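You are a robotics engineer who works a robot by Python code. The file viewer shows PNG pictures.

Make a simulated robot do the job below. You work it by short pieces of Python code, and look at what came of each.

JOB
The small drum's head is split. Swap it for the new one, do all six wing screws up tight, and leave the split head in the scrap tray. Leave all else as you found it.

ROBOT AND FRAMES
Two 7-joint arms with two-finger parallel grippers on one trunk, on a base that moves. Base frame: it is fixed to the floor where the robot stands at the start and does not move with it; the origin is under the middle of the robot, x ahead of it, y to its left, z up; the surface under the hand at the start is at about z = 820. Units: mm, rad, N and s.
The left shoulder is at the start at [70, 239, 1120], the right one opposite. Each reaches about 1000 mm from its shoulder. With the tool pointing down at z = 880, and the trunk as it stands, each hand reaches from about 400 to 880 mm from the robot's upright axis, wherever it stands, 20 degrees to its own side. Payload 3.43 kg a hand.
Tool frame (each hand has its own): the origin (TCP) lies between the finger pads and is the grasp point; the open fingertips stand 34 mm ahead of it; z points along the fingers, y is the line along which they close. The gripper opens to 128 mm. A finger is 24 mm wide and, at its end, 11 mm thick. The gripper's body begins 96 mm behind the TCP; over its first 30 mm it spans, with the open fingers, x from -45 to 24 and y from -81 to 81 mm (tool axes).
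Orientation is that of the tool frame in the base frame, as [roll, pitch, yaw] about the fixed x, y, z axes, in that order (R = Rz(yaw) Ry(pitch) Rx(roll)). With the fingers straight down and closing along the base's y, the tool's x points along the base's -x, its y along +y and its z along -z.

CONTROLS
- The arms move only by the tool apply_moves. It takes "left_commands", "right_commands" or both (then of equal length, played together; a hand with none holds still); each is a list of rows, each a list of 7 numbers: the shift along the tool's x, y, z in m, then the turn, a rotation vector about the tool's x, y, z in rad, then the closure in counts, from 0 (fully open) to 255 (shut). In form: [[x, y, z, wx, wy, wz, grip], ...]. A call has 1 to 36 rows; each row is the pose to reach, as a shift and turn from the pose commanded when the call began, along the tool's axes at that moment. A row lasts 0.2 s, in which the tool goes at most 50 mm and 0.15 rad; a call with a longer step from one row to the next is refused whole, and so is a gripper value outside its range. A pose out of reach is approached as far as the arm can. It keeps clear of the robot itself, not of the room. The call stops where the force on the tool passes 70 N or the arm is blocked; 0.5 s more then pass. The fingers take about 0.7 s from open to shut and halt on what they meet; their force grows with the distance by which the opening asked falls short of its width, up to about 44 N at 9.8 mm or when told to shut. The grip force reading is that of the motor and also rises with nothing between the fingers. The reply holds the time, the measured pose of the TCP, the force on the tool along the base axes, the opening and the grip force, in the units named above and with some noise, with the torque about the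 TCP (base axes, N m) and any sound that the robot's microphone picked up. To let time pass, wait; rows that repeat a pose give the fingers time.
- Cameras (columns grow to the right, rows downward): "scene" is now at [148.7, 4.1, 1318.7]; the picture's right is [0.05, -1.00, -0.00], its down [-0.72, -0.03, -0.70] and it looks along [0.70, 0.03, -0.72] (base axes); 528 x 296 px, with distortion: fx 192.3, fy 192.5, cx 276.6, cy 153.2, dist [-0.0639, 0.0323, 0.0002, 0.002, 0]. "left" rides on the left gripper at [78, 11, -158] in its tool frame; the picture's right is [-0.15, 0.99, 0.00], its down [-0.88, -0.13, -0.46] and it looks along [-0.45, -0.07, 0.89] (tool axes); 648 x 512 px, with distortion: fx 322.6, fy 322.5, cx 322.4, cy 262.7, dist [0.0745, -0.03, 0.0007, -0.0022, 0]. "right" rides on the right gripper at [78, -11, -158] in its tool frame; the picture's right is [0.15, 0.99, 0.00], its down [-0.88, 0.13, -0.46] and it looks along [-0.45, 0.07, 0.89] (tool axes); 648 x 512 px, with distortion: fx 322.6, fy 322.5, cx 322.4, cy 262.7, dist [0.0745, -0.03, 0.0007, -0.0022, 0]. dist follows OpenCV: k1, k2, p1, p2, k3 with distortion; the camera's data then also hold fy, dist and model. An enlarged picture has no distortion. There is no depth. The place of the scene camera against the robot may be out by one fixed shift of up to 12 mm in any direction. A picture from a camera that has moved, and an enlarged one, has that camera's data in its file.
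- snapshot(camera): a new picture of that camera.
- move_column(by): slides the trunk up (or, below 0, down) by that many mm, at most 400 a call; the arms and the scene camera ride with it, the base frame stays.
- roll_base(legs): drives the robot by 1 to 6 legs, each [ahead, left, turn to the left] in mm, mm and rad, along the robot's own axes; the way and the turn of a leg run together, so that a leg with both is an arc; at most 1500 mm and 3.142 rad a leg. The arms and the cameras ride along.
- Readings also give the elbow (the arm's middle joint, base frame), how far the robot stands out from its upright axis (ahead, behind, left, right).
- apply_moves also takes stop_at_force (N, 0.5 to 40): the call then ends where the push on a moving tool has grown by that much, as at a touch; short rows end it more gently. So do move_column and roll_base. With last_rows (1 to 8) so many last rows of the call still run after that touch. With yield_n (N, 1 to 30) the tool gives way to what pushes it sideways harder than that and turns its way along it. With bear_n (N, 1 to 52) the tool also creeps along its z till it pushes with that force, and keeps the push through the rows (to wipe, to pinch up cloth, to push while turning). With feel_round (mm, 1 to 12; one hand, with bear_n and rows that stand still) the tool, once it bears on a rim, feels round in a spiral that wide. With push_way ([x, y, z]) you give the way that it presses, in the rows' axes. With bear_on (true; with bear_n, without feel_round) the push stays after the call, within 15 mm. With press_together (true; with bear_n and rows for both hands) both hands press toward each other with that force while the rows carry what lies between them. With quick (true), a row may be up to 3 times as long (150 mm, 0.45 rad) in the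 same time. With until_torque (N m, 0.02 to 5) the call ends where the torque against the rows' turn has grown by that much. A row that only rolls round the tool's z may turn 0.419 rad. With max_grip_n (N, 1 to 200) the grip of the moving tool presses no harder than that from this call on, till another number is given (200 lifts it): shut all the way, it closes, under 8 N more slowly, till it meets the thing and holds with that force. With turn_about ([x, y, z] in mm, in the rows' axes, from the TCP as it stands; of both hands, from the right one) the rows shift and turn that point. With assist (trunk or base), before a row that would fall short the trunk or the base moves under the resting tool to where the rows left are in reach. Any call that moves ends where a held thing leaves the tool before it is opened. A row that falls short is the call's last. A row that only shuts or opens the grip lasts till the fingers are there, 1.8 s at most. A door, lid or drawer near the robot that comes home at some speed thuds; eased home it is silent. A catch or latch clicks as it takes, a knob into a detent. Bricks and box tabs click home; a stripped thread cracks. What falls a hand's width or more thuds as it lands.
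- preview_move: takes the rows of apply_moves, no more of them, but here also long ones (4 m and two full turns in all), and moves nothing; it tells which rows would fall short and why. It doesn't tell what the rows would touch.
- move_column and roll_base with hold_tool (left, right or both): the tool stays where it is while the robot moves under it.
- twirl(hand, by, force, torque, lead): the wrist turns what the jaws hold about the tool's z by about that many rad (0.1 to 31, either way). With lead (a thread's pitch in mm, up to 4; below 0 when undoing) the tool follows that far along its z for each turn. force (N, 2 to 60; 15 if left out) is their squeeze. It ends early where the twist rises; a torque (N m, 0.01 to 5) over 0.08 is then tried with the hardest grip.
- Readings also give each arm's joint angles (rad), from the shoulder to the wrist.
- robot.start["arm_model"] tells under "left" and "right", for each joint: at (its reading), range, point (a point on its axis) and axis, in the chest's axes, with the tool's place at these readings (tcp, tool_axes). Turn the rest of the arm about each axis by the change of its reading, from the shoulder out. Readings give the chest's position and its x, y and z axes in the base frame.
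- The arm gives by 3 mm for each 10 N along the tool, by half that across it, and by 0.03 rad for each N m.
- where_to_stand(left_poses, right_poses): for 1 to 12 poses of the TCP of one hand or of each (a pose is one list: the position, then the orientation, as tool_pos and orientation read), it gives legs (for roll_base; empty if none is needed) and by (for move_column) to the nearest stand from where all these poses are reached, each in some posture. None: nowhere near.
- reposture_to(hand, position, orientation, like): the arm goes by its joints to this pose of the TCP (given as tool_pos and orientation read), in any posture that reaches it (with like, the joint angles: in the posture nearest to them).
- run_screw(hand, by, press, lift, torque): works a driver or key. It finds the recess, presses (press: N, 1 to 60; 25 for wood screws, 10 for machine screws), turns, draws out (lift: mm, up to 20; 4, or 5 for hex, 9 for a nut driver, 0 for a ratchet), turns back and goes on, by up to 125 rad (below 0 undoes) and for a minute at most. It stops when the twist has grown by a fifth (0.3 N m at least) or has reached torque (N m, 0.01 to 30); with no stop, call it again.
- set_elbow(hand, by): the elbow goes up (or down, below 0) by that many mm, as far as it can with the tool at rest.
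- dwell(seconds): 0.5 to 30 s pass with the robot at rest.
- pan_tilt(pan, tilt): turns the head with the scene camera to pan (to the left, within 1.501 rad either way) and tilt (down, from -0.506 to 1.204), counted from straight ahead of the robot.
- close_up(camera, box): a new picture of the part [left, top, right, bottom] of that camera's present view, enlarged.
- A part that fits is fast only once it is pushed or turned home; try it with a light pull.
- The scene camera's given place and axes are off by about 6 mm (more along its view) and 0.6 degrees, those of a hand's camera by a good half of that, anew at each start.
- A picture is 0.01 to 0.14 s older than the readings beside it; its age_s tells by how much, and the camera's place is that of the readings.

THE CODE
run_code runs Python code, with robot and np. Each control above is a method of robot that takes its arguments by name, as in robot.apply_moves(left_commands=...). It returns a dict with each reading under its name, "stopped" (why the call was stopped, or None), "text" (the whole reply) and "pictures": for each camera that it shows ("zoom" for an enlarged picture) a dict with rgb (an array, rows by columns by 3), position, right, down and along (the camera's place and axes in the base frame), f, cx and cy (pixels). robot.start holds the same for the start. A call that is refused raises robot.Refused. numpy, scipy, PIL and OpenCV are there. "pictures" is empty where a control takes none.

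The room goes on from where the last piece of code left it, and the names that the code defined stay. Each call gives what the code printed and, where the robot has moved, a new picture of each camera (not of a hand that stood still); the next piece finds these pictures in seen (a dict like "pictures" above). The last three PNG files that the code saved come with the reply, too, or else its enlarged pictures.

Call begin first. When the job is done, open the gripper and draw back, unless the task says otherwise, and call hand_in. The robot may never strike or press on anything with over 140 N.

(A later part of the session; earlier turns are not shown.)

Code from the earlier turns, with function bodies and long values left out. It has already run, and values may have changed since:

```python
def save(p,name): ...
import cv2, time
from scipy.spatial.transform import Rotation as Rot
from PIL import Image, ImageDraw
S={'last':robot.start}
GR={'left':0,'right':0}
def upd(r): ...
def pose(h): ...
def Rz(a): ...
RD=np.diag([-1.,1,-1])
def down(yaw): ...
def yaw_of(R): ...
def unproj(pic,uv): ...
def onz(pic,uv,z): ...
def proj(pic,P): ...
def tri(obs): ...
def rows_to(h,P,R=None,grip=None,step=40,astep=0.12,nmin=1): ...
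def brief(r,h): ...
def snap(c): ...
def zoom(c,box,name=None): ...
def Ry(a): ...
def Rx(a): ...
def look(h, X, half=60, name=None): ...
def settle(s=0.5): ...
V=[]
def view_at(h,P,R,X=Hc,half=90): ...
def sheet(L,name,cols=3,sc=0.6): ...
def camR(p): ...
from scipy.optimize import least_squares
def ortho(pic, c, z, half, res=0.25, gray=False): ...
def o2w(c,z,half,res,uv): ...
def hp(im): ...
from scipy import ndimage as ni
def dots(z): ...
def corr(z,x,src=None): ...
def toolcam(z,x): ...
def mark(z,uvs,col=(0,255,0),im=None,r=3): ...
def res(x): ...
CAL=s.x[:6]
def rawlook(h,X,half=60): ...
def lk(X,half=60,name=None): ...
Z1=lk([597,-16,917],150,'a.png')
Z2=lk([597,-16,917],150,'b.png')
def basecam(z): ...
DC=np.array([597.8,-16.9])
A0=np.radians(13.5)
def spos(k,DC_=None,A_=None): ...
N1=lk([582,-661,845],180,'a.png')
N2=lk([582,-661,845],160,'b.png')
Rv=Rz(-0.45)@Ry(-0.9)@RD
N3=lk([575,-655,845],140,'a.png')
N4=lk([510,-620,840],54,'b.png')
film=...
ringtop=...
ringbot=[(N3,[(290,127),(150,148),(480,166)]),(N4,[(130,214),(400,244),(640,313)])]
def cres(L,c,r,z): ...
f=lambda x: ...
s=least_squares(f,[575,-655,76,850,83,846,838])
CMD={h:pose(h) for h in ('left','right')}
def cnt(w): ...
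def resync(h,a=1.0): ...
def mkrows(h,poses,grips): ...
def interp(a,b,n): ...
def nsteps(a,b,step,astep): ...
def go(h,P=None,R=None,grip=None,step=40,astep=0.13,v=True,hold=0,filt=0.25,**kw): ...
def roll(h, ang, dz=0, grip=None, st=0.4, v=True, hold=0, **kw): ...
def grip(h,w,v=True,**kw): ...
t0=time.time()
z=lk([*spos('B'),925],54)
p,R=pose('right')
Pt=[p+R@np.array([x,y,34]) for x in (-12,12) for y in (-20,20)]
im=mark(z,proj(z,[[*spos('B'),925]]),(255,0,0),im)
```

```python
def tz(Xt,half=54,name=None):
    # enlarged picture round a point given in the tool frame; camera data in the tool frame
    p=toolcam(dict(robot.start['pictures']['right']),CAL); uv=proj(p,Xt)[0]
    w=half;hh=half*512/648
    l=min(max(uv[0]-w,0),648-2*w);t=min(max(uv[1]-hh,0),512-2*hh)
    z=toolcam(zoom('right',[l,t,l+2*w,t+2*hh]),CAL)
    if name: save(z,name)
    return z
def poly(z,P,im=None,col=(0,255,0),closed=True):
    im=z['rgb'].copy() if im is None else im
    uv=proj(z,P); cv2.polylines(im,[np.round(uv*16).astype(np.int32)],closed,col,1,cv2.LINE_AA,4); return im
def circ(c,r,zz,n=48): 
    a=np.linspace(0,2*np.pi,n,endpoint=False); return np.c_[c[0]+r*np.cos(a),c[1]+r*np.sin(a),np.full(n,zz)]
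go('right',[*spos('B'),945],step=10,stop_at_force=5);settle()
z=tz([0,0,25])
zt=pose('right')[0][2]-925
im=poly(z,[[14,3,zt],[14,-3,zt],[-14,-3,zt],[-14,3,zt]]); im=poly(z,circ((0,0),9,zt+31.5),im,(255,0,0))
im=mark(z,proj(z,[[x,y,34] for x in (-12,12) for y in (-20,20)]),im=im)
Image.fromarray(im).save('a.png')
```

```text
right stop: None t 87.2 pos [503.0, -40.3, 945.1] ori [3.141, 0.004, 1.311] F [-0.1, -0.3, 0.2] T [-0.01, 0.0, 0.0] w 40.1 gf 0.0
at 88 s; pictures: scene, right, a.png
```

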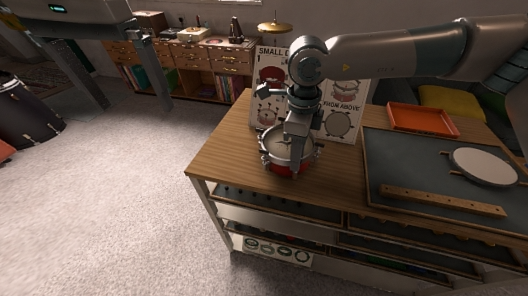

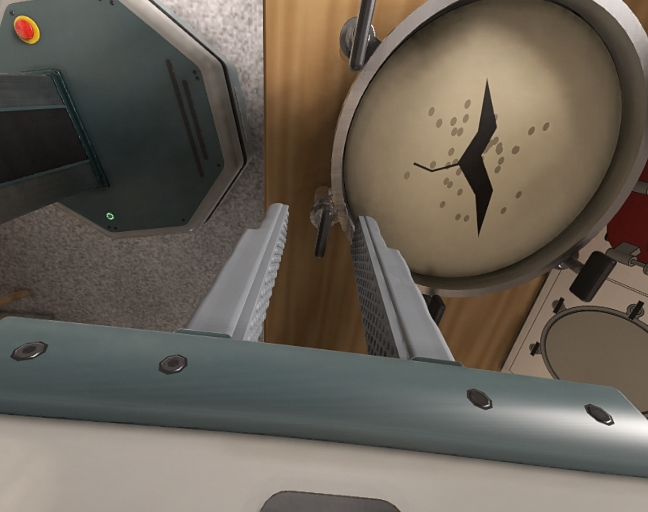

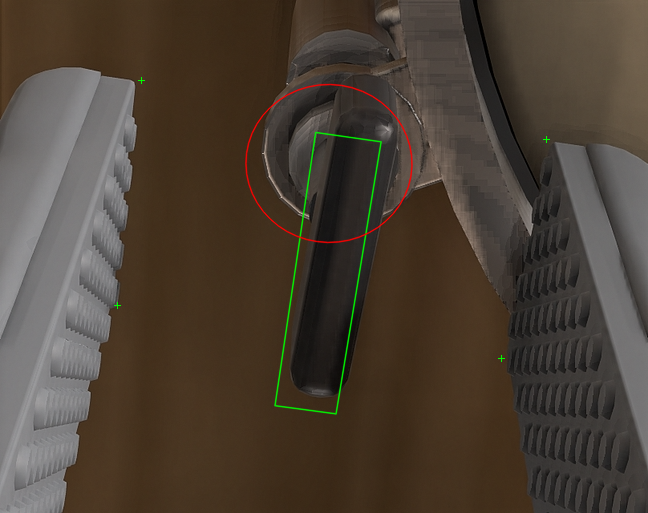

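```python
def tshift(h,d,**kw):
    p,R=CMD[h]; return go(h,p+R@np.array(d,float),filt=0,**kw)
tshift('right',[1.2,1.1,0]); 
r=grip('right',0); r=settle(); brief(r,'right')
s0=zoom('scene',[245,115,335,190])
for i in range(4):
    r=roll('right',-0.05,hold=2,until_torque=0.8)
s1=zoom('scene',[245,115,335,190])
sheet([s0,s1],'a.png',cols=2,sc=1)
```

```text
right stop: None t 88.5 pos [503.5, -39.1, 944.8] ori [3.141, 0.004, 1.311] F [-0.3, 0.2, -0.1] T [0.0, -0.04, 0.01] w 40.1 gf 0.1
right stop: None t 89.3 pos [503.5, -39.3, 944.8] ori [3.134, 0.004, 1.306] F [0.4, 0.4, 0.0] T [-0.02, 0.04, -0.22] w 5.4 gf 44.1
right stop: None t 89.8 pos [503.5, -39.3, 944.8] ori [3.134, 0.004, 1.304] F [0.3, 0.0, -0.6] T [0.03, 0.01, -0.24] w 5.4 gf 43.9
right stop: None t 90.5 pos [503.6, -39.4, 944.8] ori [3.138, 0.003, 1.354] F [-0.8, -0.4, 0.2] T [0.04, 0.0, -0.31] w 5.4 gf 44.3
right stop: None t 91.3 pos [503.7, -39.3, 944.7] ori [3.136, 0.006, 1.403] F [-1.3, -3.5, 0.0] T [0.02, -0.03, -0.36] w 5.4 gf 43.4
right stop: None t 92.0 pos [503.7, -39.3, 944.8] ori [3.136, 0.006, 1.455] F [-1.0, -2.3, -0.1] T [0.02, -0.03, -0.2] w 5.4 gf 43.8
right stop: None t 92.7 pos [503.7, -39.2, 944.8] ori [3.138, 0.005, 1.501] F [-0.9, -2.5, 0.0] T [0.04, -0.01, -0.21] w 5.4 gf 44.4
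at 93 s; pictures: scene, right, a.png
```

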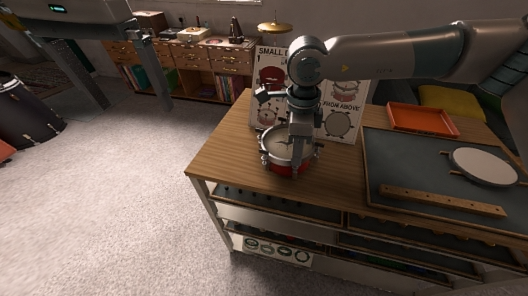

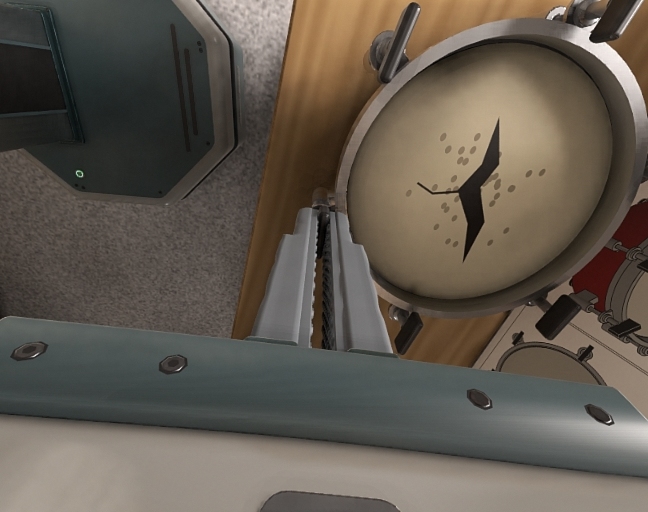

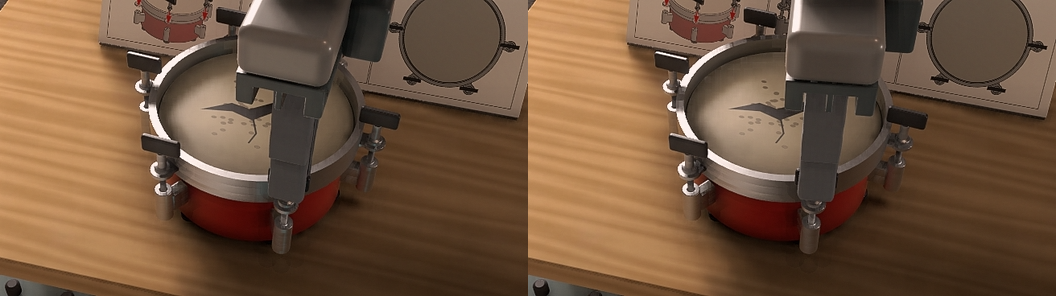

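```python
for i in range(6):
    r=roll('right',-0.36,hold=2,st=0.18,until_torque=0.8)
s2=zoom('scene',[245,115,335,190])
sheet([s0,s2],'a.png',cols=2,sc=1)
print(yaw_of(CMD['right'][1]),r['right_joint angles'])
```

```text
right stop: None t 93.6 pos [503.3, -38.8, 944.8] ori [3.137, 0.006, 1.87] F [2.9, -1.8, 0.3] T [-0.01, -0.05, -0.05] w 5.2 gf 44.4
right stop: None t 94.5 pos [503.4, -38.7, 944.9] ori [3.139, 0.007, 2.234] F [3.3, 0.9, -0.3] T [0.04, -0.1, -0.03] w 5.2 gf 44.0
right stop: None t 95.4 pos [503.5, -38.7, 944.9] ori [3.137, 0.007, 2.59] F [3.5, 1.2, 0.9] T [-0.04, -0.05, -0.01] w 5.2 gf 44.2
right stop: None t 96.3 pos [503.5, -38.6, 945.0] ori [3.137, 0.007, 2.954] F [2.5, 1.1, 0.7] T [0.05, -0.08, -0.04] w 5.2 gf 44.1
right stop: None t 97.2 pos [504.8, -37.7, 944.6] ori [-3.141, 0.004, -2.972] F [0.7, 0.4, -0.2] T [0.07, 0.0, -0.05] w 5.2 gf 43.6
right stop: None t 98.2 pos [504.8, -37.6, 944.7] ori [-3.137, 0.004, -2.609] F [-0.7, -0.7, 0.1] T [0.11, -0.04, -0.02] w 5.2 gf 43.9
0.5314293086359452 [1.698, 0.4, -1.545, 1.99, -1.44, 1.592, -2.082]
at 98 s; pictures: scene, right, a.png
```

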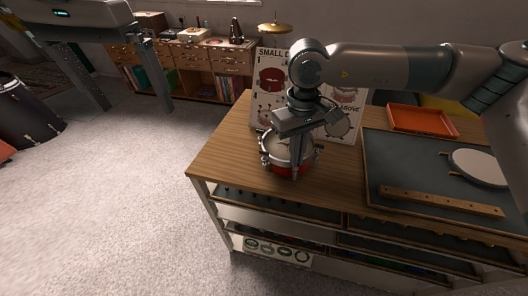

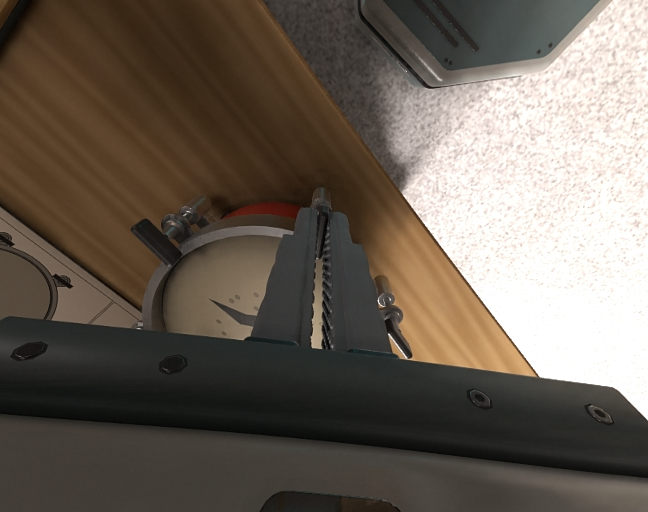

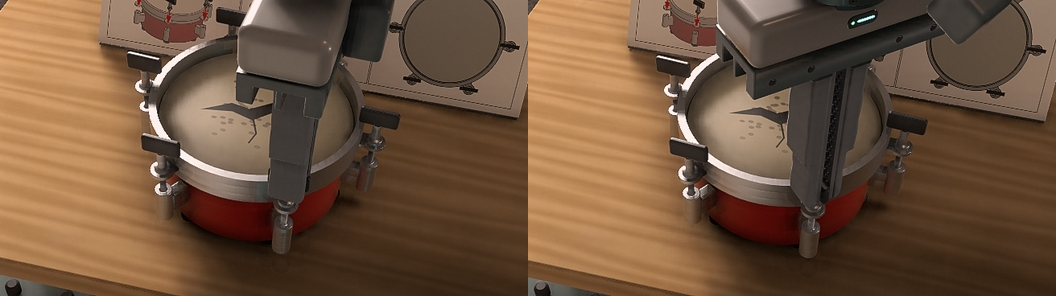

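```python
def fl(r,h='right'): return 'F%s T%s z%.1f w%.1f'%(r[h+'_contact_force'],r[h+'_torque'],r[h+'_tool_pos'][2],r[h+'_grip_width'])
def sz(X,half=44):
    p=snap('scene'); uv=proj(p,X)[0]; hh=half*296/528
    return zoom('scene',[uv[0]-half,uv[1]-hh,uv[0]+half,uv[1]+hh])
def unstroke(pitch=1.0,ang=np.pi):
    grip('right',40,v=False)
    roll('right',ang,v=False)
    grip('right',0,v=False)
    r=roll('right',-ang,dz=-pitch*ang/2/np.pi,hold=2,v=False)
    print(r['stopped'],fl(r)); return r
ims=[sz([*spos('B'),895])]
t0=time.time()
for i in range(4): 
    unstroke()
ims.append(sz([*spos('B'),895]))
print(time.time()-t0,S['last']['clock'])
sheet([cv2.resize(z['rgb'][:,170:360],None,fx=2.5,fy=2.5,interpolation=cv2.INTER_CUBIC) for z in ims],'a.png',cols=2,sc=1)
```

```text
None F[-1.5, -2.4, 0.5] T[0.0, 0.02, -0.02] z945.2 w5.0
None F[-1.7, -1.3, -0.5] T[-0.02, -0.05, -0.03] z945.7 w5.5
None F[-3.4, -2.2, 2.3] T[0.02, -0.08, -0.02] z947.7 w5.0
None F[-0.8, 0.1, 0.1] T[0.08, 0.0, -0.03] z946.7 w5.1
18.3871488571167 120.5
at 120 s; pictures: scene, a.png
```

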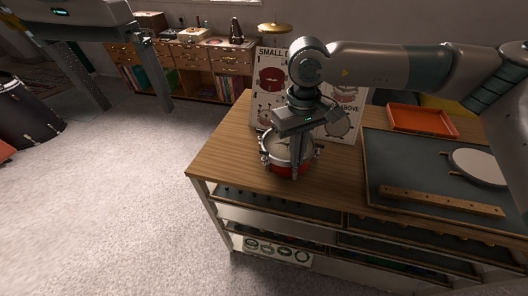

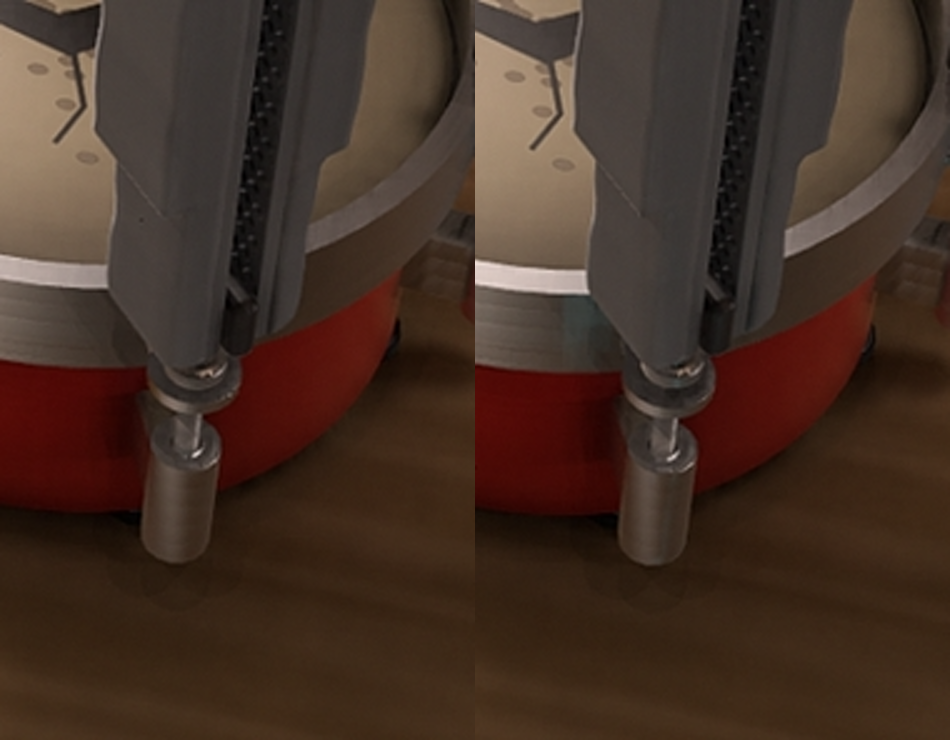

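```python
RvL=Rz(-1.3)@Ry(-0.85)@RD
PvL=np.array([455,150,950.])
for P_,R_ in [(PvL,RvL)]:
    ps=interp(CMD['left'],(P_,R_),16); t=robot.preview_move(left_commands=mkrows('left',ps,[0]*16))['text'];print(t)
if 'every row' in t:
    go('left',PvL+[0,40,60],RvL,v=False); go('left',PvL,RvL); settle()
    def lkL(X,half=54,name=None):
        z=rawlook('left',X,half)
        if name: save(z,name)
        return z
    L1=lkL([*spos('B'),890],54,'a.png')
```

```text
left hand would fall short: row 15, 16 (row 15: joint 7 at its end (1 is at the shoulder); short by 15.0 mm and 0.105 rad; another posture of the arm reaches the last pose; with assist the robot looks for a place from which the rows are in reach)
at 120 s; pictures: scene
```

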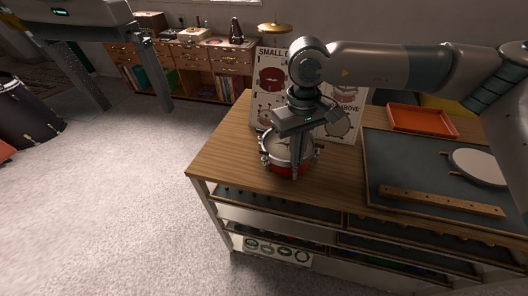

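```python
def prev(h,P,R,n=16):
    ps=interp(CMD[h],(np.array(P,float),R),n); return robot.preview_move(**{h+'_commands':mkrows(h,ps,[GR[h]]*n)})['text']
def lkL(X,half=54,name=None):
    z=rawlook('left',X,half)
    if name: save(z,name)
    return z
for yw,pt,P_ in [(-1.1,-0.85,[440,140,955]),(-1.0,-0.8,[440,140,960]),(-1.1,-0.7,[450,150,960])]:
    R_=Rz(yw)@Ry(pt)@RD; t=prev('left',P_,R_); print(t)
    if 'every row' in t:
        RvL=R_;PvL=np.array(P_,float)
        go('left',PvL+[0,40,60],RvL,v=False); go('left',PvL,RvL); settle()
        L1=lkL([*spos('B'),890],54,'a.png'); break
```

```text
left hand would fall short: row 12, 13, 14, 15, 16 (row 12: joint 4 at its end (1 is at the shoulder); short by 5.0 mm and 0.035 rad; the last pose is in reach with the trunk moved by -100.0 mm; with assist the robot looks for a place from which the rows are in reach)
left hand would fall short: row 12, 13, 14, 15, 16 (row 12: joint 4 at its end (1 is at the shoulder); short by 11.0 mm and 0.052 rad; the last pose is in reach with the trunk moved by -150.0 mm; with assist the robot looks for a place from which the rows are in reach)
every row is in reach
left stop: None t 124.6 pos [449.9, 147.0, 960.0] ori [-3.137, 0.701, 2.036] F [0.2, 0.5, -0.4] T [0.02, -0.01, -0.01] w 128.2 gf 0.2
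at 125 s; pictures: scene, left, a.png
```

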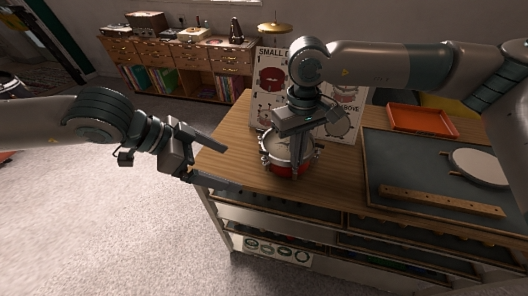

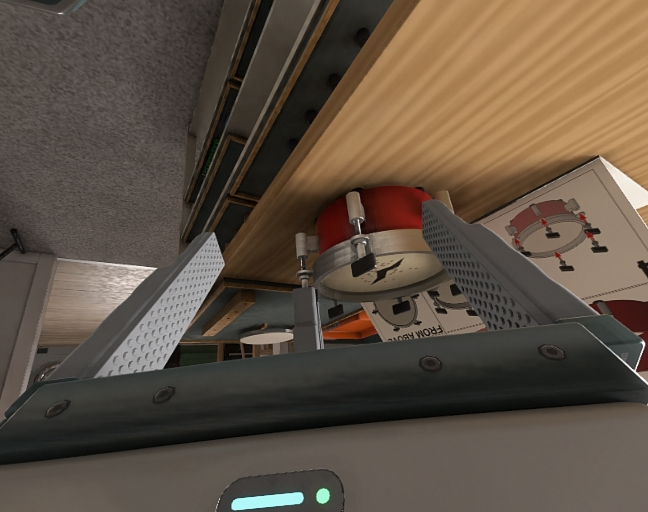

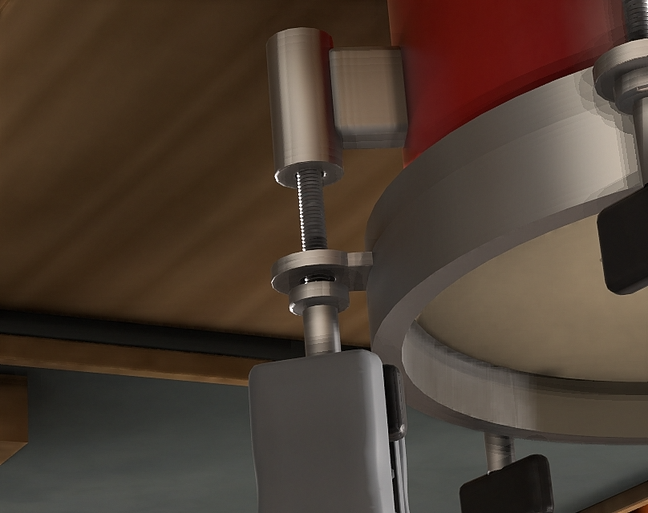

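```python
ims=[L1]
for i in range(2):
    unstroke(1.25); ims.append(lkL([*spos('B'),890]))
def crop(z,x0,x1,y0,y1,s=2): return cv2.resize(z['rgb'][y0:y1,x0:x1],None,fx=s,fy=s,interpolation=cv2.INTER_CUBIC)
sheet([crop(z,240,420,130,460) for z in ims],'a.png',cols=3,sc=1)
print(proj(L1,[[*spos('B'),890],[*spos('B'),900]]))
```

```text
None F[-3.9, -0.6, 2.9] T[0.21, -0.05, -0.04] z948.1 w4.5
None F[-1.6, -0.8, 0.3] T[0.09, -0.05, -0.01] z949.0 w4.7
[[323.138 259.479]
 [326.802 306.876]]
at 137 s; pictures: scene, a.png
```

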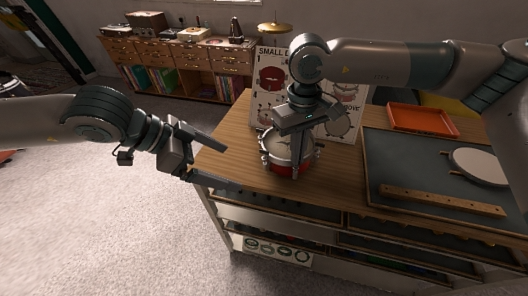

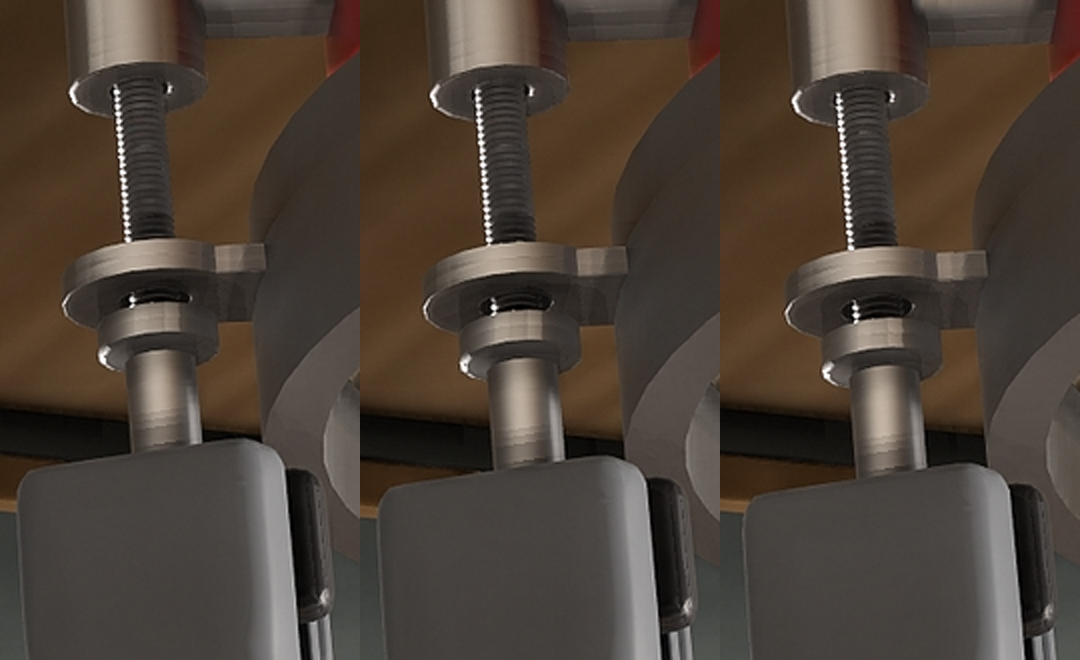

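```python
def meanF(h='right',s=0.6):
    r=settle(s); return np.array(r[h+'_contact_force']),np.array(r[h+'_torque'])
def pull(d=2.0):
    f0,_=meanF(); tshift('right',[0,0,-d],v=False); f1,_=meanF()
    return f0[2],f1[2]
ims=[]
nst=6
for i in range(6):
    unstroke(1.0); nst+=1
    if i%2==1:
        f=pull(); ims.append(lkL([*spos('B'),890])); print(nst,f)
        tshift('right',[0,0,2],v=False)
        if f[1]>-0.8: break
sheet([crop(z,240,420,130,460) for z in ims],'a.png',cols=3,sc=1)
```

```text
None F[-3.7, -0.4, 1.1] T[0.02, 0.17, -0.03] z949.1 w4.7
None F[-2.6, -3.3, 2.7] T[-0.07, 0.07, -0.02] z949.3 w4.7
8 (np.float64(2.3), np.float64(-0.2))
at 151 s; pictures: scene, a.png
```

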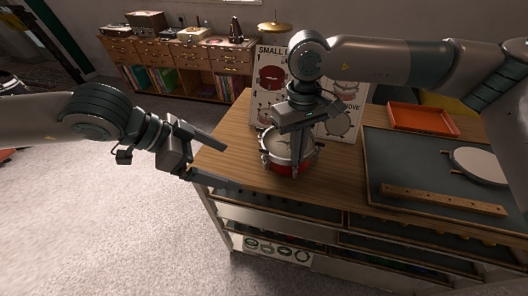

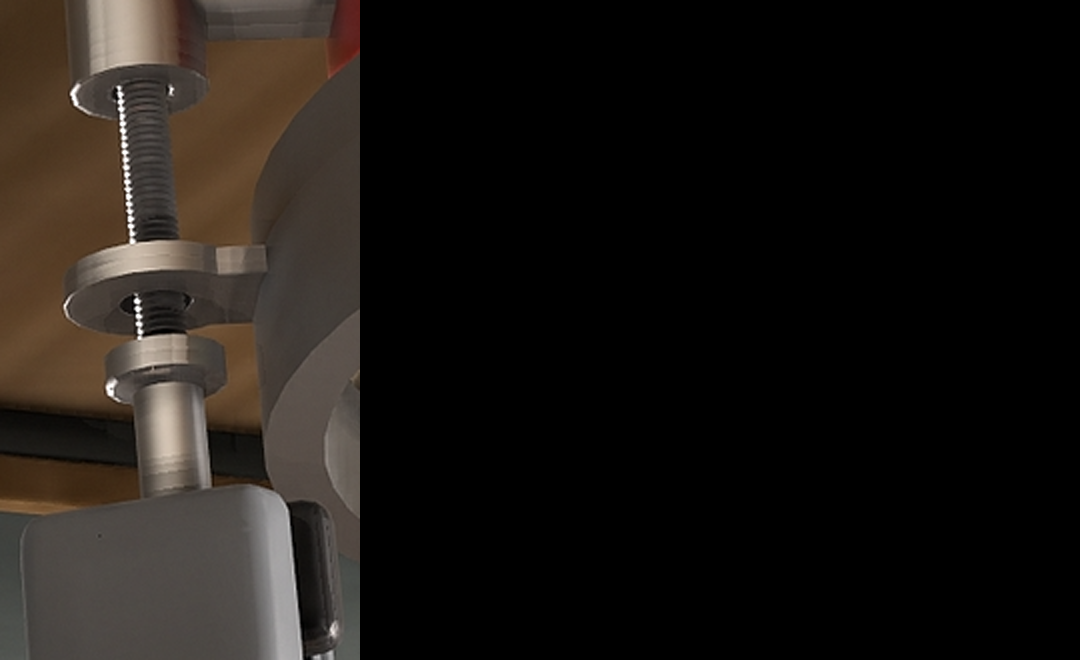

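```python
ims=[]
for d in (4,3,4):
    tshift('right',[0,0,-d],v=False); f,t=meanF(); print(f,t,pose('right')[0]); ims.append(lkL([*spos('B'),890]))
    if f[2]<-1.5: break
sheet([crop(z,240,420,130,460) for z in ims],'a.png',cols=3,sc=1)
```

```text
[-1.1  0.4  0.3] [-0.05  0.07 -0.01] [503.9 -38.6 953.5]
[0.  0.2 0. ] [-0.02 -0.04  0.03] [504.1 -38.6 957. ]
[ 0.5  0.1 -0.7] [ 0.01 -0.02  0.  ] [505.  -38.3 961.2]
at 154 s; pictures: scene, right, a.png
```

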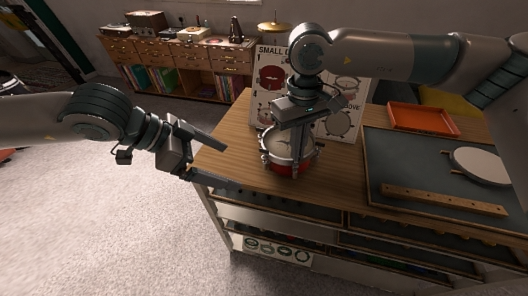

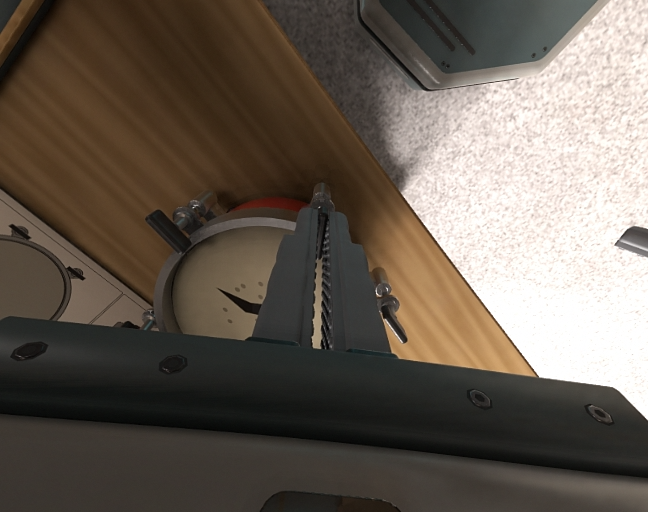

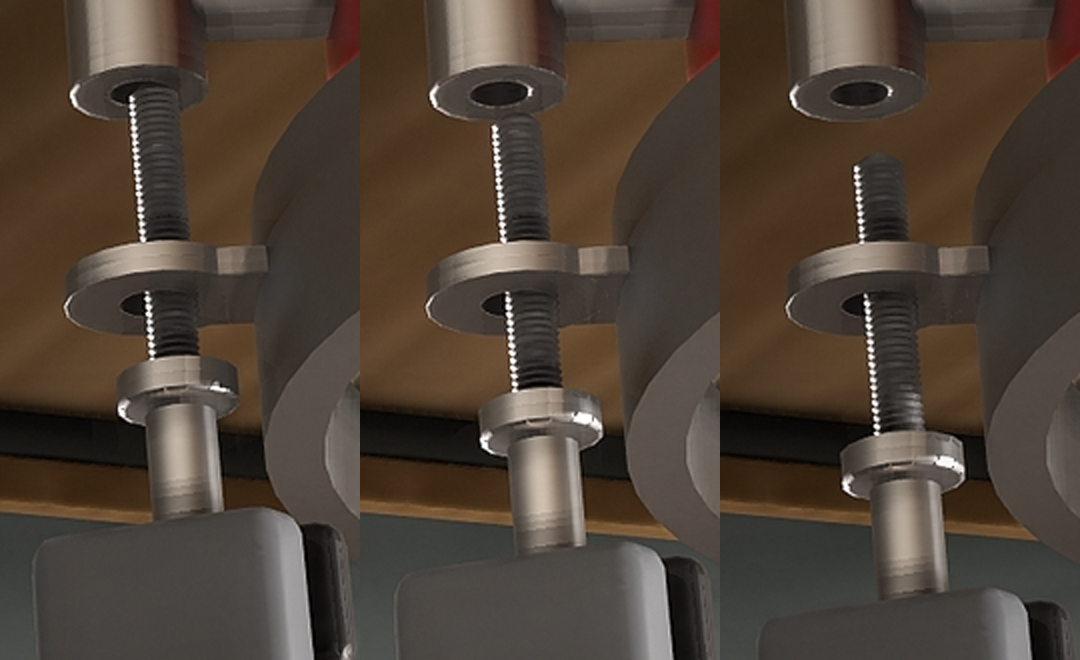

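```python
tshift('right',[0,0,-25],step=5,stop_at_force=3); tshift('right',[0,0,-15]); settle()
p,R=pose('right')
z=lkL(p+R@[0,0,55],54,'a.png')
z=tz([0,0,50]); 
im=poly(z,circ((0,0),2.5,79)); im=poly(z,[[14,3,18],[14,-3,18],[-14,-3,18],[-14,3,18]],im); 
Image.fromarray(im).save('b.png')
```

```text
right stop: None t 156.1 pos [503.9, -40.3, 985.3] ori [-3.139, -0.002, -2.612] F [0.7, -0.1, -0.1] T [-0.02, 0.02, 0.02] w 4.7 gf 44.1
right stop: None t 156.7 pos [503.5, -39.5, 1000.9] ori [-3.139, -0.004, -2.612] F [0.8, 0.6, 0.4] T [-0.03, -0.01, 0.06] w 4.7 gf 44.0
at 157 s; pictures: scene, right, a.png, b.png
```

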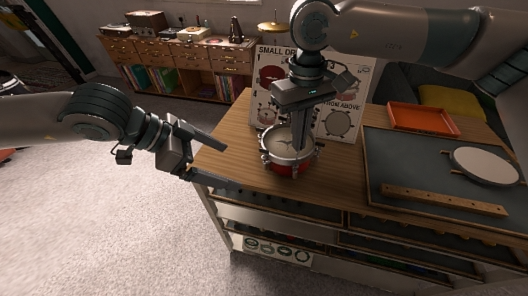

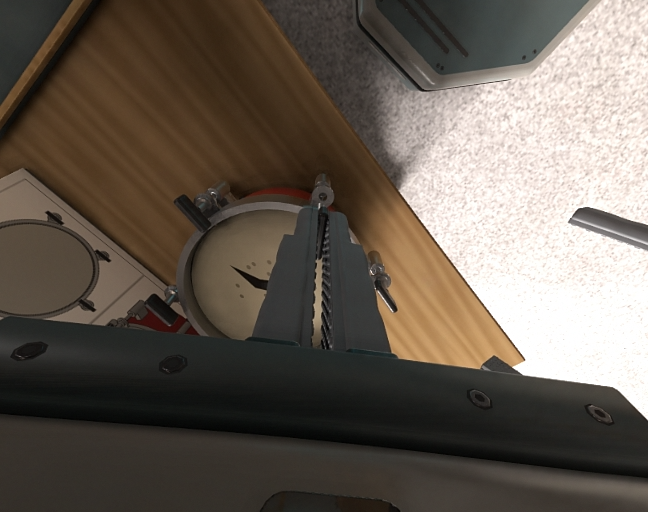

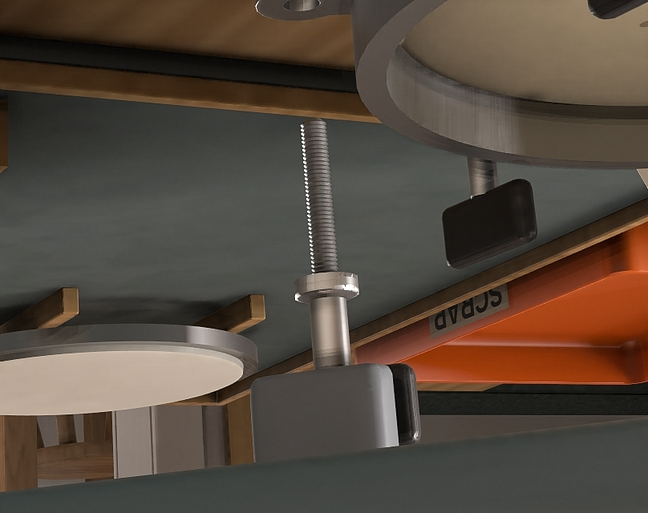

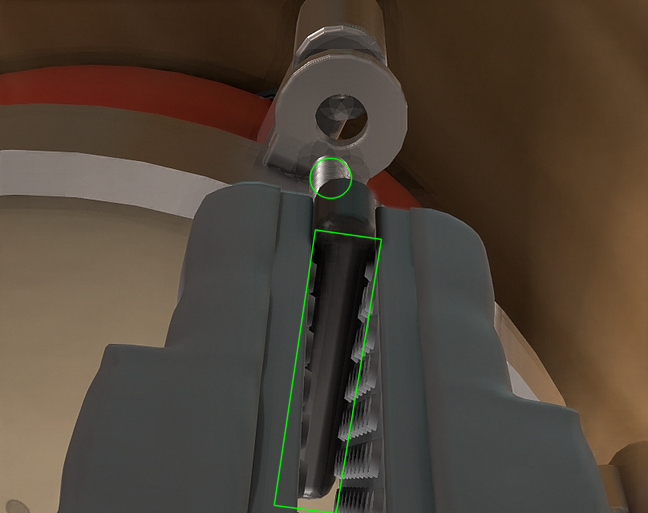

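```python
RK=[np.array([471.5,-306.5])+i*np.array([-10.5,-53.1]) for i in range(6)]; RKZ=852.; YT=-0.195; TIP=79.5
def plane(z,c,zz,half,res=0.1):
    # rectified view; columns: +y of the frame, rows: -x
    n=int(2*half/res); u=(np.arange(n)-n/2+0.5)*res
    Y,X=np.meshgrid(c[1]+u,c[0]-u)
    uv=proj(z,np.stack([X.ravel(),Y.ravel(),np.full(X.size,zz)],1)).astype(np.float32)
    return cv2.remap(z['rgb'],uv[:,0].reshape(n,n),uv[:,1].reshape(n,n),cv2.INTER_LINEAR),X,Y
def rackhole(zt,name=None):
    z=tz([0,0,zt-20]); im,X,Y=plane(z,(0,0),zt,10)
    g=im.astype(float); o=g[...,0]-g[...,2]
    m=o<0.45*np.percentile(o,70)
    m=ni.binary_opening(m,iterations=2)
    # fit a circle to the far half of the edge (the near half may be hidden by the screw)
    lab,n=ni.label(m); k=lab[100,100] if lab[100,100] else 1+np.argmax(np.bincount(lab.ravel())[1:])
    m=ni.binary_fill_holes(lab==k); e=m&~ni.binary_erosion(m); xs,ys=X[e],Y[e]
    sel=xs>xs.max()-5
    s=least_squares(lambda q:np.hypot(xs[sel]-q[0],ys[sel]-q[1])-q[2],[xs.max()-3.5,ys[sel].mean(),3.5],loss='soft_l1',f_scale=0.2)
    if name:
        o=poly(z,circ(s.x[:2],s.x[2],zt)); o=poly(z,circ((0,0),2.5,TIP),o,(255,0,0)); Image.fromarray(o).save(name)
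    return s.x
go('right',[500,-200,1010],down(0),v=False)
go('right',[*RK[0],RKZ+TIP+25],down(YT));settle()
q=rackhole(pose('right')[0][2]-RKZ,'a.png');print(q)
```

```text
right stop: None t 160.0 pos [469.5, -307.0, 954.7] ori [3.14, 0.0, 2.948] F [-0.7, 0.0, -0.1] T [0.02, 0.03, -0.02] w 4.7 gf 44.5
[-8.237  1.333  3.327]
at 160 s; pictures: scene, right, a.png
```

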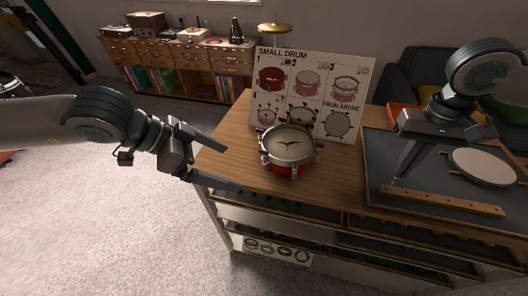

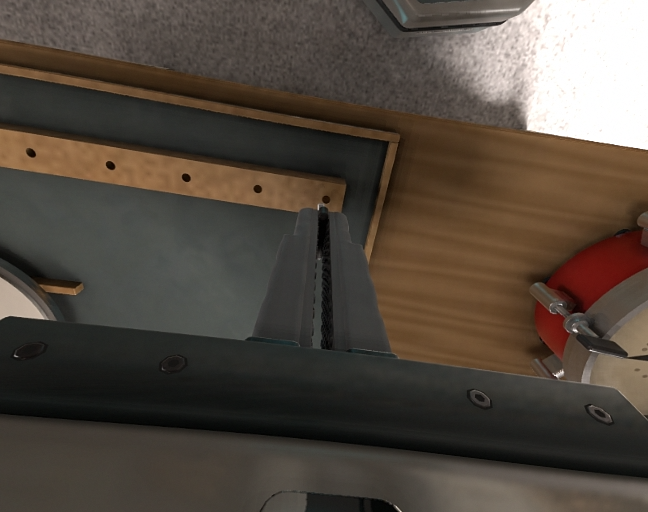

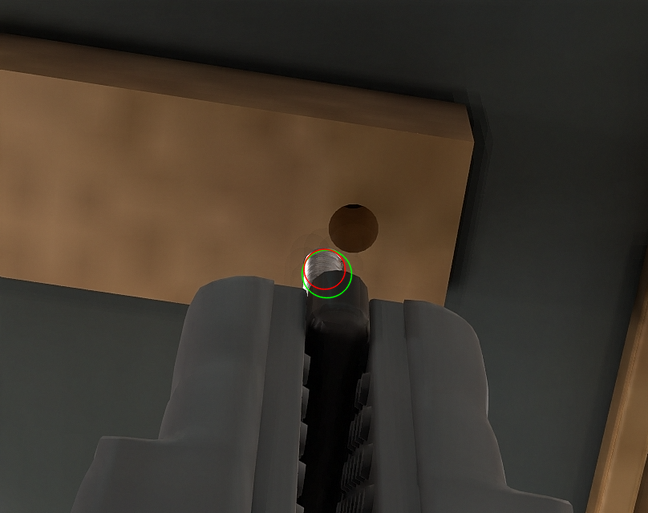

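```python
def ringfind(z,zt,r,c0=(0,0),srch=5,sign=1,arc=(-2.2,2.2),res=0.1,absg=False):
    # best centre of a circle of radius r on the plane z=zt (darker inside for sign=1); arc is counted from +x
    half=srch+r+2
    im,X,Y=plane(z,c0,zt,half,res); g=cv2.GaussianBlur(np.log(im.astype(np.float32).mean(2)+8),(0,0),0.15/res)
    gx=-cv2.Sobel(g,cv2.CV_32F,0,1); gy=cv2.Sobel(g,cv2.CV_32F,1,0)
    n=g.shape[0]; m=int(srch/res); sc_=np.zeros((2*m+1,2*m+1))
    A=np.linspace(arc[0],arc[1],48)
    for a in A:
        d=(gx*np.cos(a)+gy*np.sin(a))*sign
        d=np.minimum(np.abs(d),0.5) if absg else np.clip(d,-0.3,0.5)
        i=int(round(n/2-0.5-r*np.cos(a)/res)); j=int(round(n/2-0.5+r*np.sin(a)/res))
        sc_+=d[i-m:i+m+1,j-m:j+m+1]
    sc_=cv2.GaussianBlur(sc_/len(A),(0,0),1); i,j=np.unravel_index(sc_.argmax(),sc_.shape)
    return np.array([c0[0]-(i-m)*res,c0[1]+(j-m)*res]),sc_.max()
def rackhole(name=None):
    zt=0.5*(pose('right')[0][2]+CMD['right'][0][2])-RKZ
    z=tz([0,0,zt-20]); best=max([(*ringfind(z,zt,r),r) for r in (3.2,3.35,3.5)],key=lambda t:t[1])
    if name:
        o=poly(z,circ(best[0],best[2],zt)); o=poly(z,circ((0,0),2.5,TIP),o,(255,0,0)); Image.fromarray(o).save(name)
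    return best
q=rackhole();print(q)
tshift('right',[q[0][0],q[0][1],10]);settle()
q=rackhole('a.png');print(q)
```

```text
(array([-1.4,  3.9]), np.float64(0.49153857558943864), 3.2)
right stop: None t 161.1 pos [472.3, -302.8, 946.3] ori [-3.14, 0.001, 2.947] F [0.5, 0.6, 0.3] T [0.01, 0.0, 0.0] w 4.7 gf 44.7
(array([ 1.4, -1.5]), np.float64(0.48926322036626146), 3.2)
at 162 s; pictures: scene, right, a.png
```

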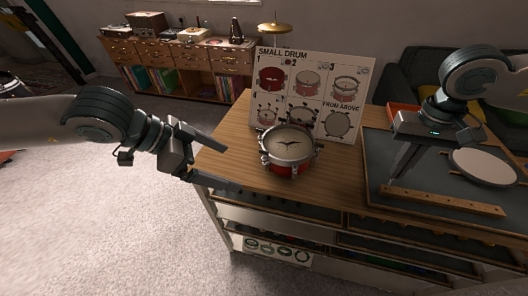

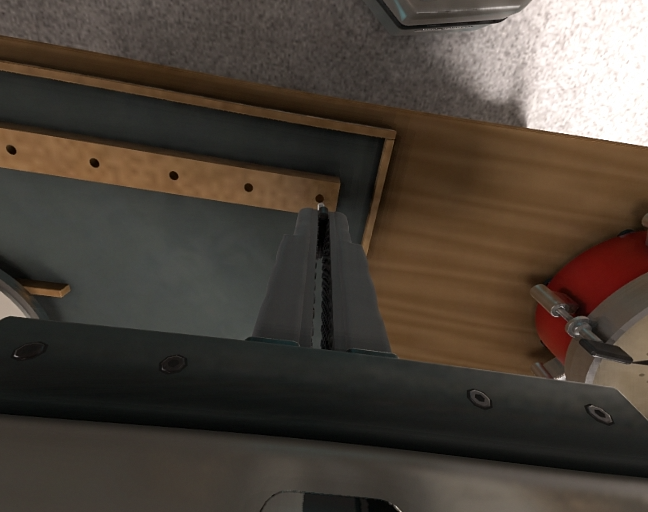

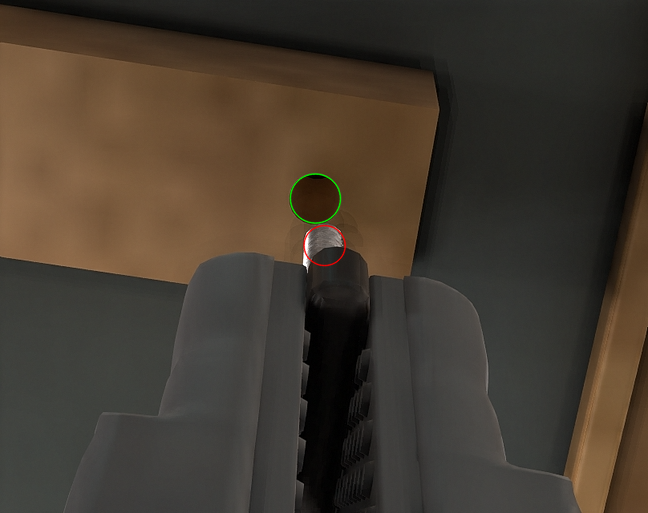

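```python
tshift('right',[q[0][0],q[0][1],7]);settle()
for i in range(3):
    q=rackhole('a.png');print(q,pose('right')[0],CMD['right'][0])
    if np.linalg.norm(q[0])<0.45: break
    tshift('right',[q[0][0],q[0][1],0],v=False);settle()
```

```text
right stop: None t 162.3 pos [469.8, -303.6, 939.5] ori [-3.14, 0.001, 2.947] F [-0.6, -0.1, -0.4] T [0.01, -0.03, 0.01] w 4.7 gf 44.0
(array([0.7, 0.4]), np.float64(0.43257658030325996), 3.2) [ 469.8 -304.   939.5] [ 471.466 -304.264  939.051]
(array([-1.1,  0.2]), np.float64(0.3635111900099779), 3.2) [ 469.4 -303.2  939.4] [ 470.856 -303.736  939.051]
(array([-0.1,  0.1]), np.float64(0.40151072302151475), 3.2) [ 469.6 -303.9  939.1] [ 471.974 -303.752  939.051]
at 166 s; pictures: scene, right, a.png
```

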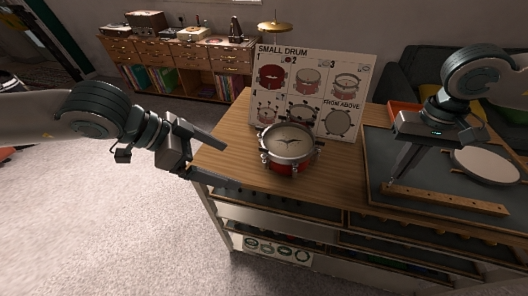

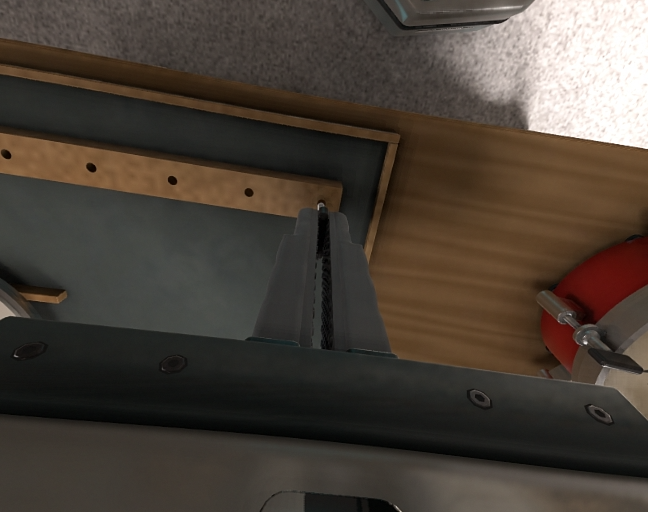

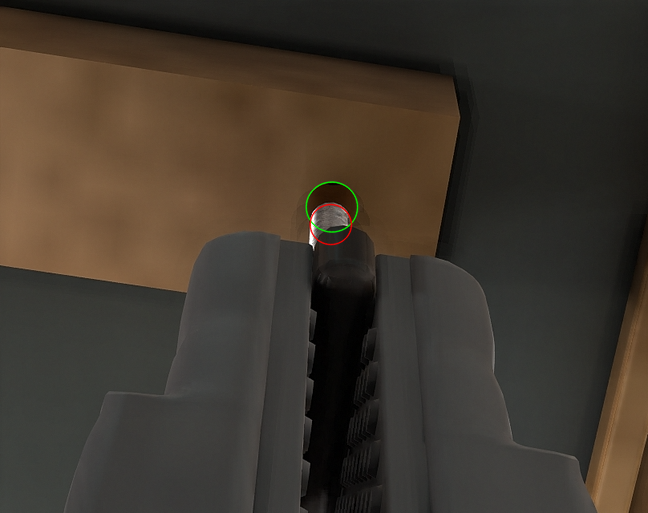

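```python
r=tshift('right',[0,0,14],step=3,stop_at_force=3)
if not r['stopped']:
    r=tshift('right',[0,0,26],step=3,stop_at_force=4)
print(r['text'][:200]); print(meanF())
z=sz([*RK[0],870]); save(z,'a.png')
```

```text
right stop: None t 167.0 pos [471.0, -304.3, 926.0] ori [-3.14, 0.001, 2.947] F [0.6, 0.4, 0.0] T [0.01, 0.01, 0.02] w 4.7 gf 44.4
right stop: stopped in row 7 (right hand): the force on the tool changed by as much as was asked; the commanded pose now lies on the row's line, as far along as the tool got t 169.0 pos [471.7, -304.1, 911.2] ori [-3.141, 0.001, 2.947] F [0.1, 0.8, -0.6] T [-0.01, 0.05, -0.02] w 4.7 gf 44.4
clock: 169.0
left_tool_pos: [449.1, 147.0, 958.9]
left_orientation: [-3.138, 0.702, 2.037]
left_contact_force: [0.7, -0.5, -0.8]
left_torque: [0.01, -0.02, 0.02]
left_grip_width: 128.2
left_gripper_fo
(array([ 0.1,  0.1, -0.1]), array([ 0.03, -0.03,  0.  ]))
at 170 s; pictures: scene, right, a.png
```

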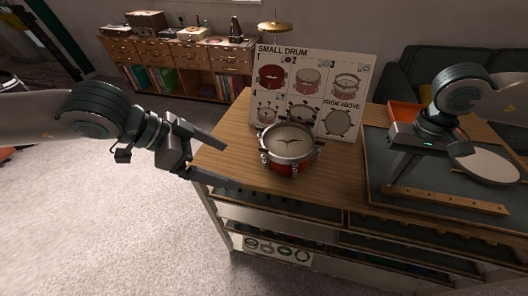

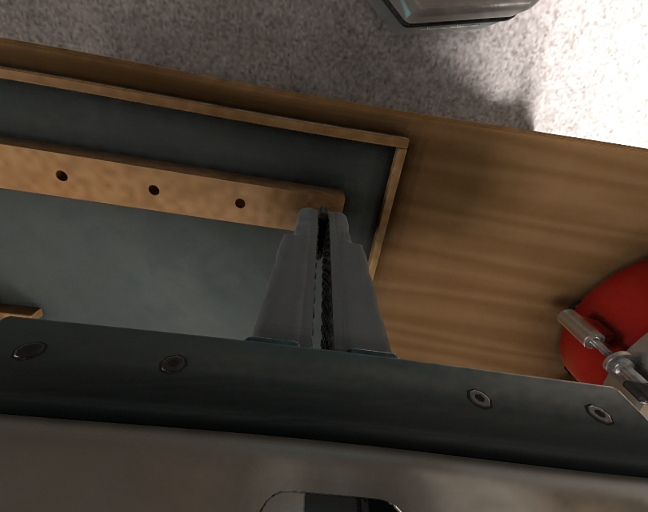

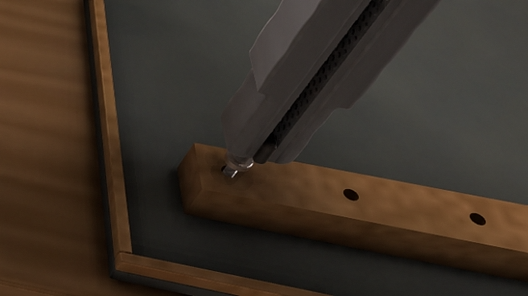

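```python
RACKPOSE={0:(CMD['right'][0].copy(),pose('right')[0].copy())}
grip('right',30); tshift('right',[0,0,-50],step=15); settle()
z=tz([0,0,80],54,'a.png')
# drum pose from the dots on the old head
REFD=None
def dots2(z,c,zz=895.5):
    im=ortho(z,c,zz,55).astype(np.float32).mean(2)
    bg=cv2.morphologyEx(cv2.GaussianBlur(im,(0,0),1),cv2.MORPH_CLOSE,cv2.getStructuringElement(cv2.MORPH_ELLIPSE,(31,31)))
    d=1-cv2.GaussianBlur(im,(0,0),1)/(bg+1e-3)
    lab,n=ni.label(d>0.11); out=[]
    for i in range(1,n+1):
        m=lab==i; a=m.sum()
        if 140<a<270:
            yy,xx=np.nonzero(m); ev=np.linalg.eigvalsh(np.cov(xx,yy))
            if ev[1]/ev[0]<2.6: out.append([xx.mean(),yy.mean()])
    return o2w(c,zz,55,0.25,out)[:,:2]
def rigid(A,B):
    best=None
    for th in np.radians(np.arange(-20,20.1,1.5)):
        R=Rz(th)[:2,:2]; Ar=(A-DC0)@R.T+DC0
        for a in Ar:
            for b in B:
                if np.linalg.norm(b-a)>25: continue
                D=np.linalg.norm(Ar[:,None]+(b-a)-B[None],axis=2); s=np.clip(1.5-D.min(1),0,None).sum()
                if best is None or s>best[0]: best=(s,D)
    D=best[1]; ok=D.min(1)<1.5; a=A[ok];b=B[D.argmin(1)[ok]]
    H=(a-a.mean(0)).T@(b-b.mean(0)); th=np.arctan2(H[0,1]-H[1,0],H[0,0]+H[1,1]); R=Rz(th)[:2,:2]
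    return R@(DC0-a.mean(0))+b.mean(0),th,ok.sum()
DC0=DC.copy();A00=A0
ds=[dots2(corr(z_,CAL),DC0) for z_ in V]+[dots2(Z1,DC0),dots2(Z2,DC0)]
off=np.array([rigid(ds[1],d)[0]-DC0 for d in ds]); print(off.T)
REFD=ds[1]+off.mean(0)
def drumpose():
    z=lk([*DC,895],100); c,th,n=rigid(REFD,dots2(z,DC)); print('drum',c,np.degrees(th),n); return c,A00+th
go('right',[560,-120,1020],down(-0.3),grip=cnt(128),v=False)
go('right',[595,-20,1000],down(-0.5),v=False);settle()
DC,A0=drumpose()
```

```text
right stop: None t 170.1 pos [471.5, -304.3, 911.4] ori [-3.141, 0.001, 2.947] F [0.6, -0.8, -0.4] T [0.0, -0.01, 0.01] w 29.8 gf 0.0
right stop: None t 171.5 pos [472.0, -303.3, 960.1] ori [-3.141, 0.001, 2.947] F [-0.2, 0.2, -0.2] T [0.01, 0.02, -0.01] w 29.8 gf 0.1
[[-0.335  0.     0.405  0.355  0.135 -0.135  0.264  0.337 -0.284  0.051  0.912  0.974  0.101]
 [ 0.932  0.     0.696  0.784  0.198  0.912  1.236  0.815  0.526  0.922  1.15   0.913  1.481]]
drum [596.214 -17.933] -0.49774324473988324 21
at 176 s; pictures: scene, right, a.png
```

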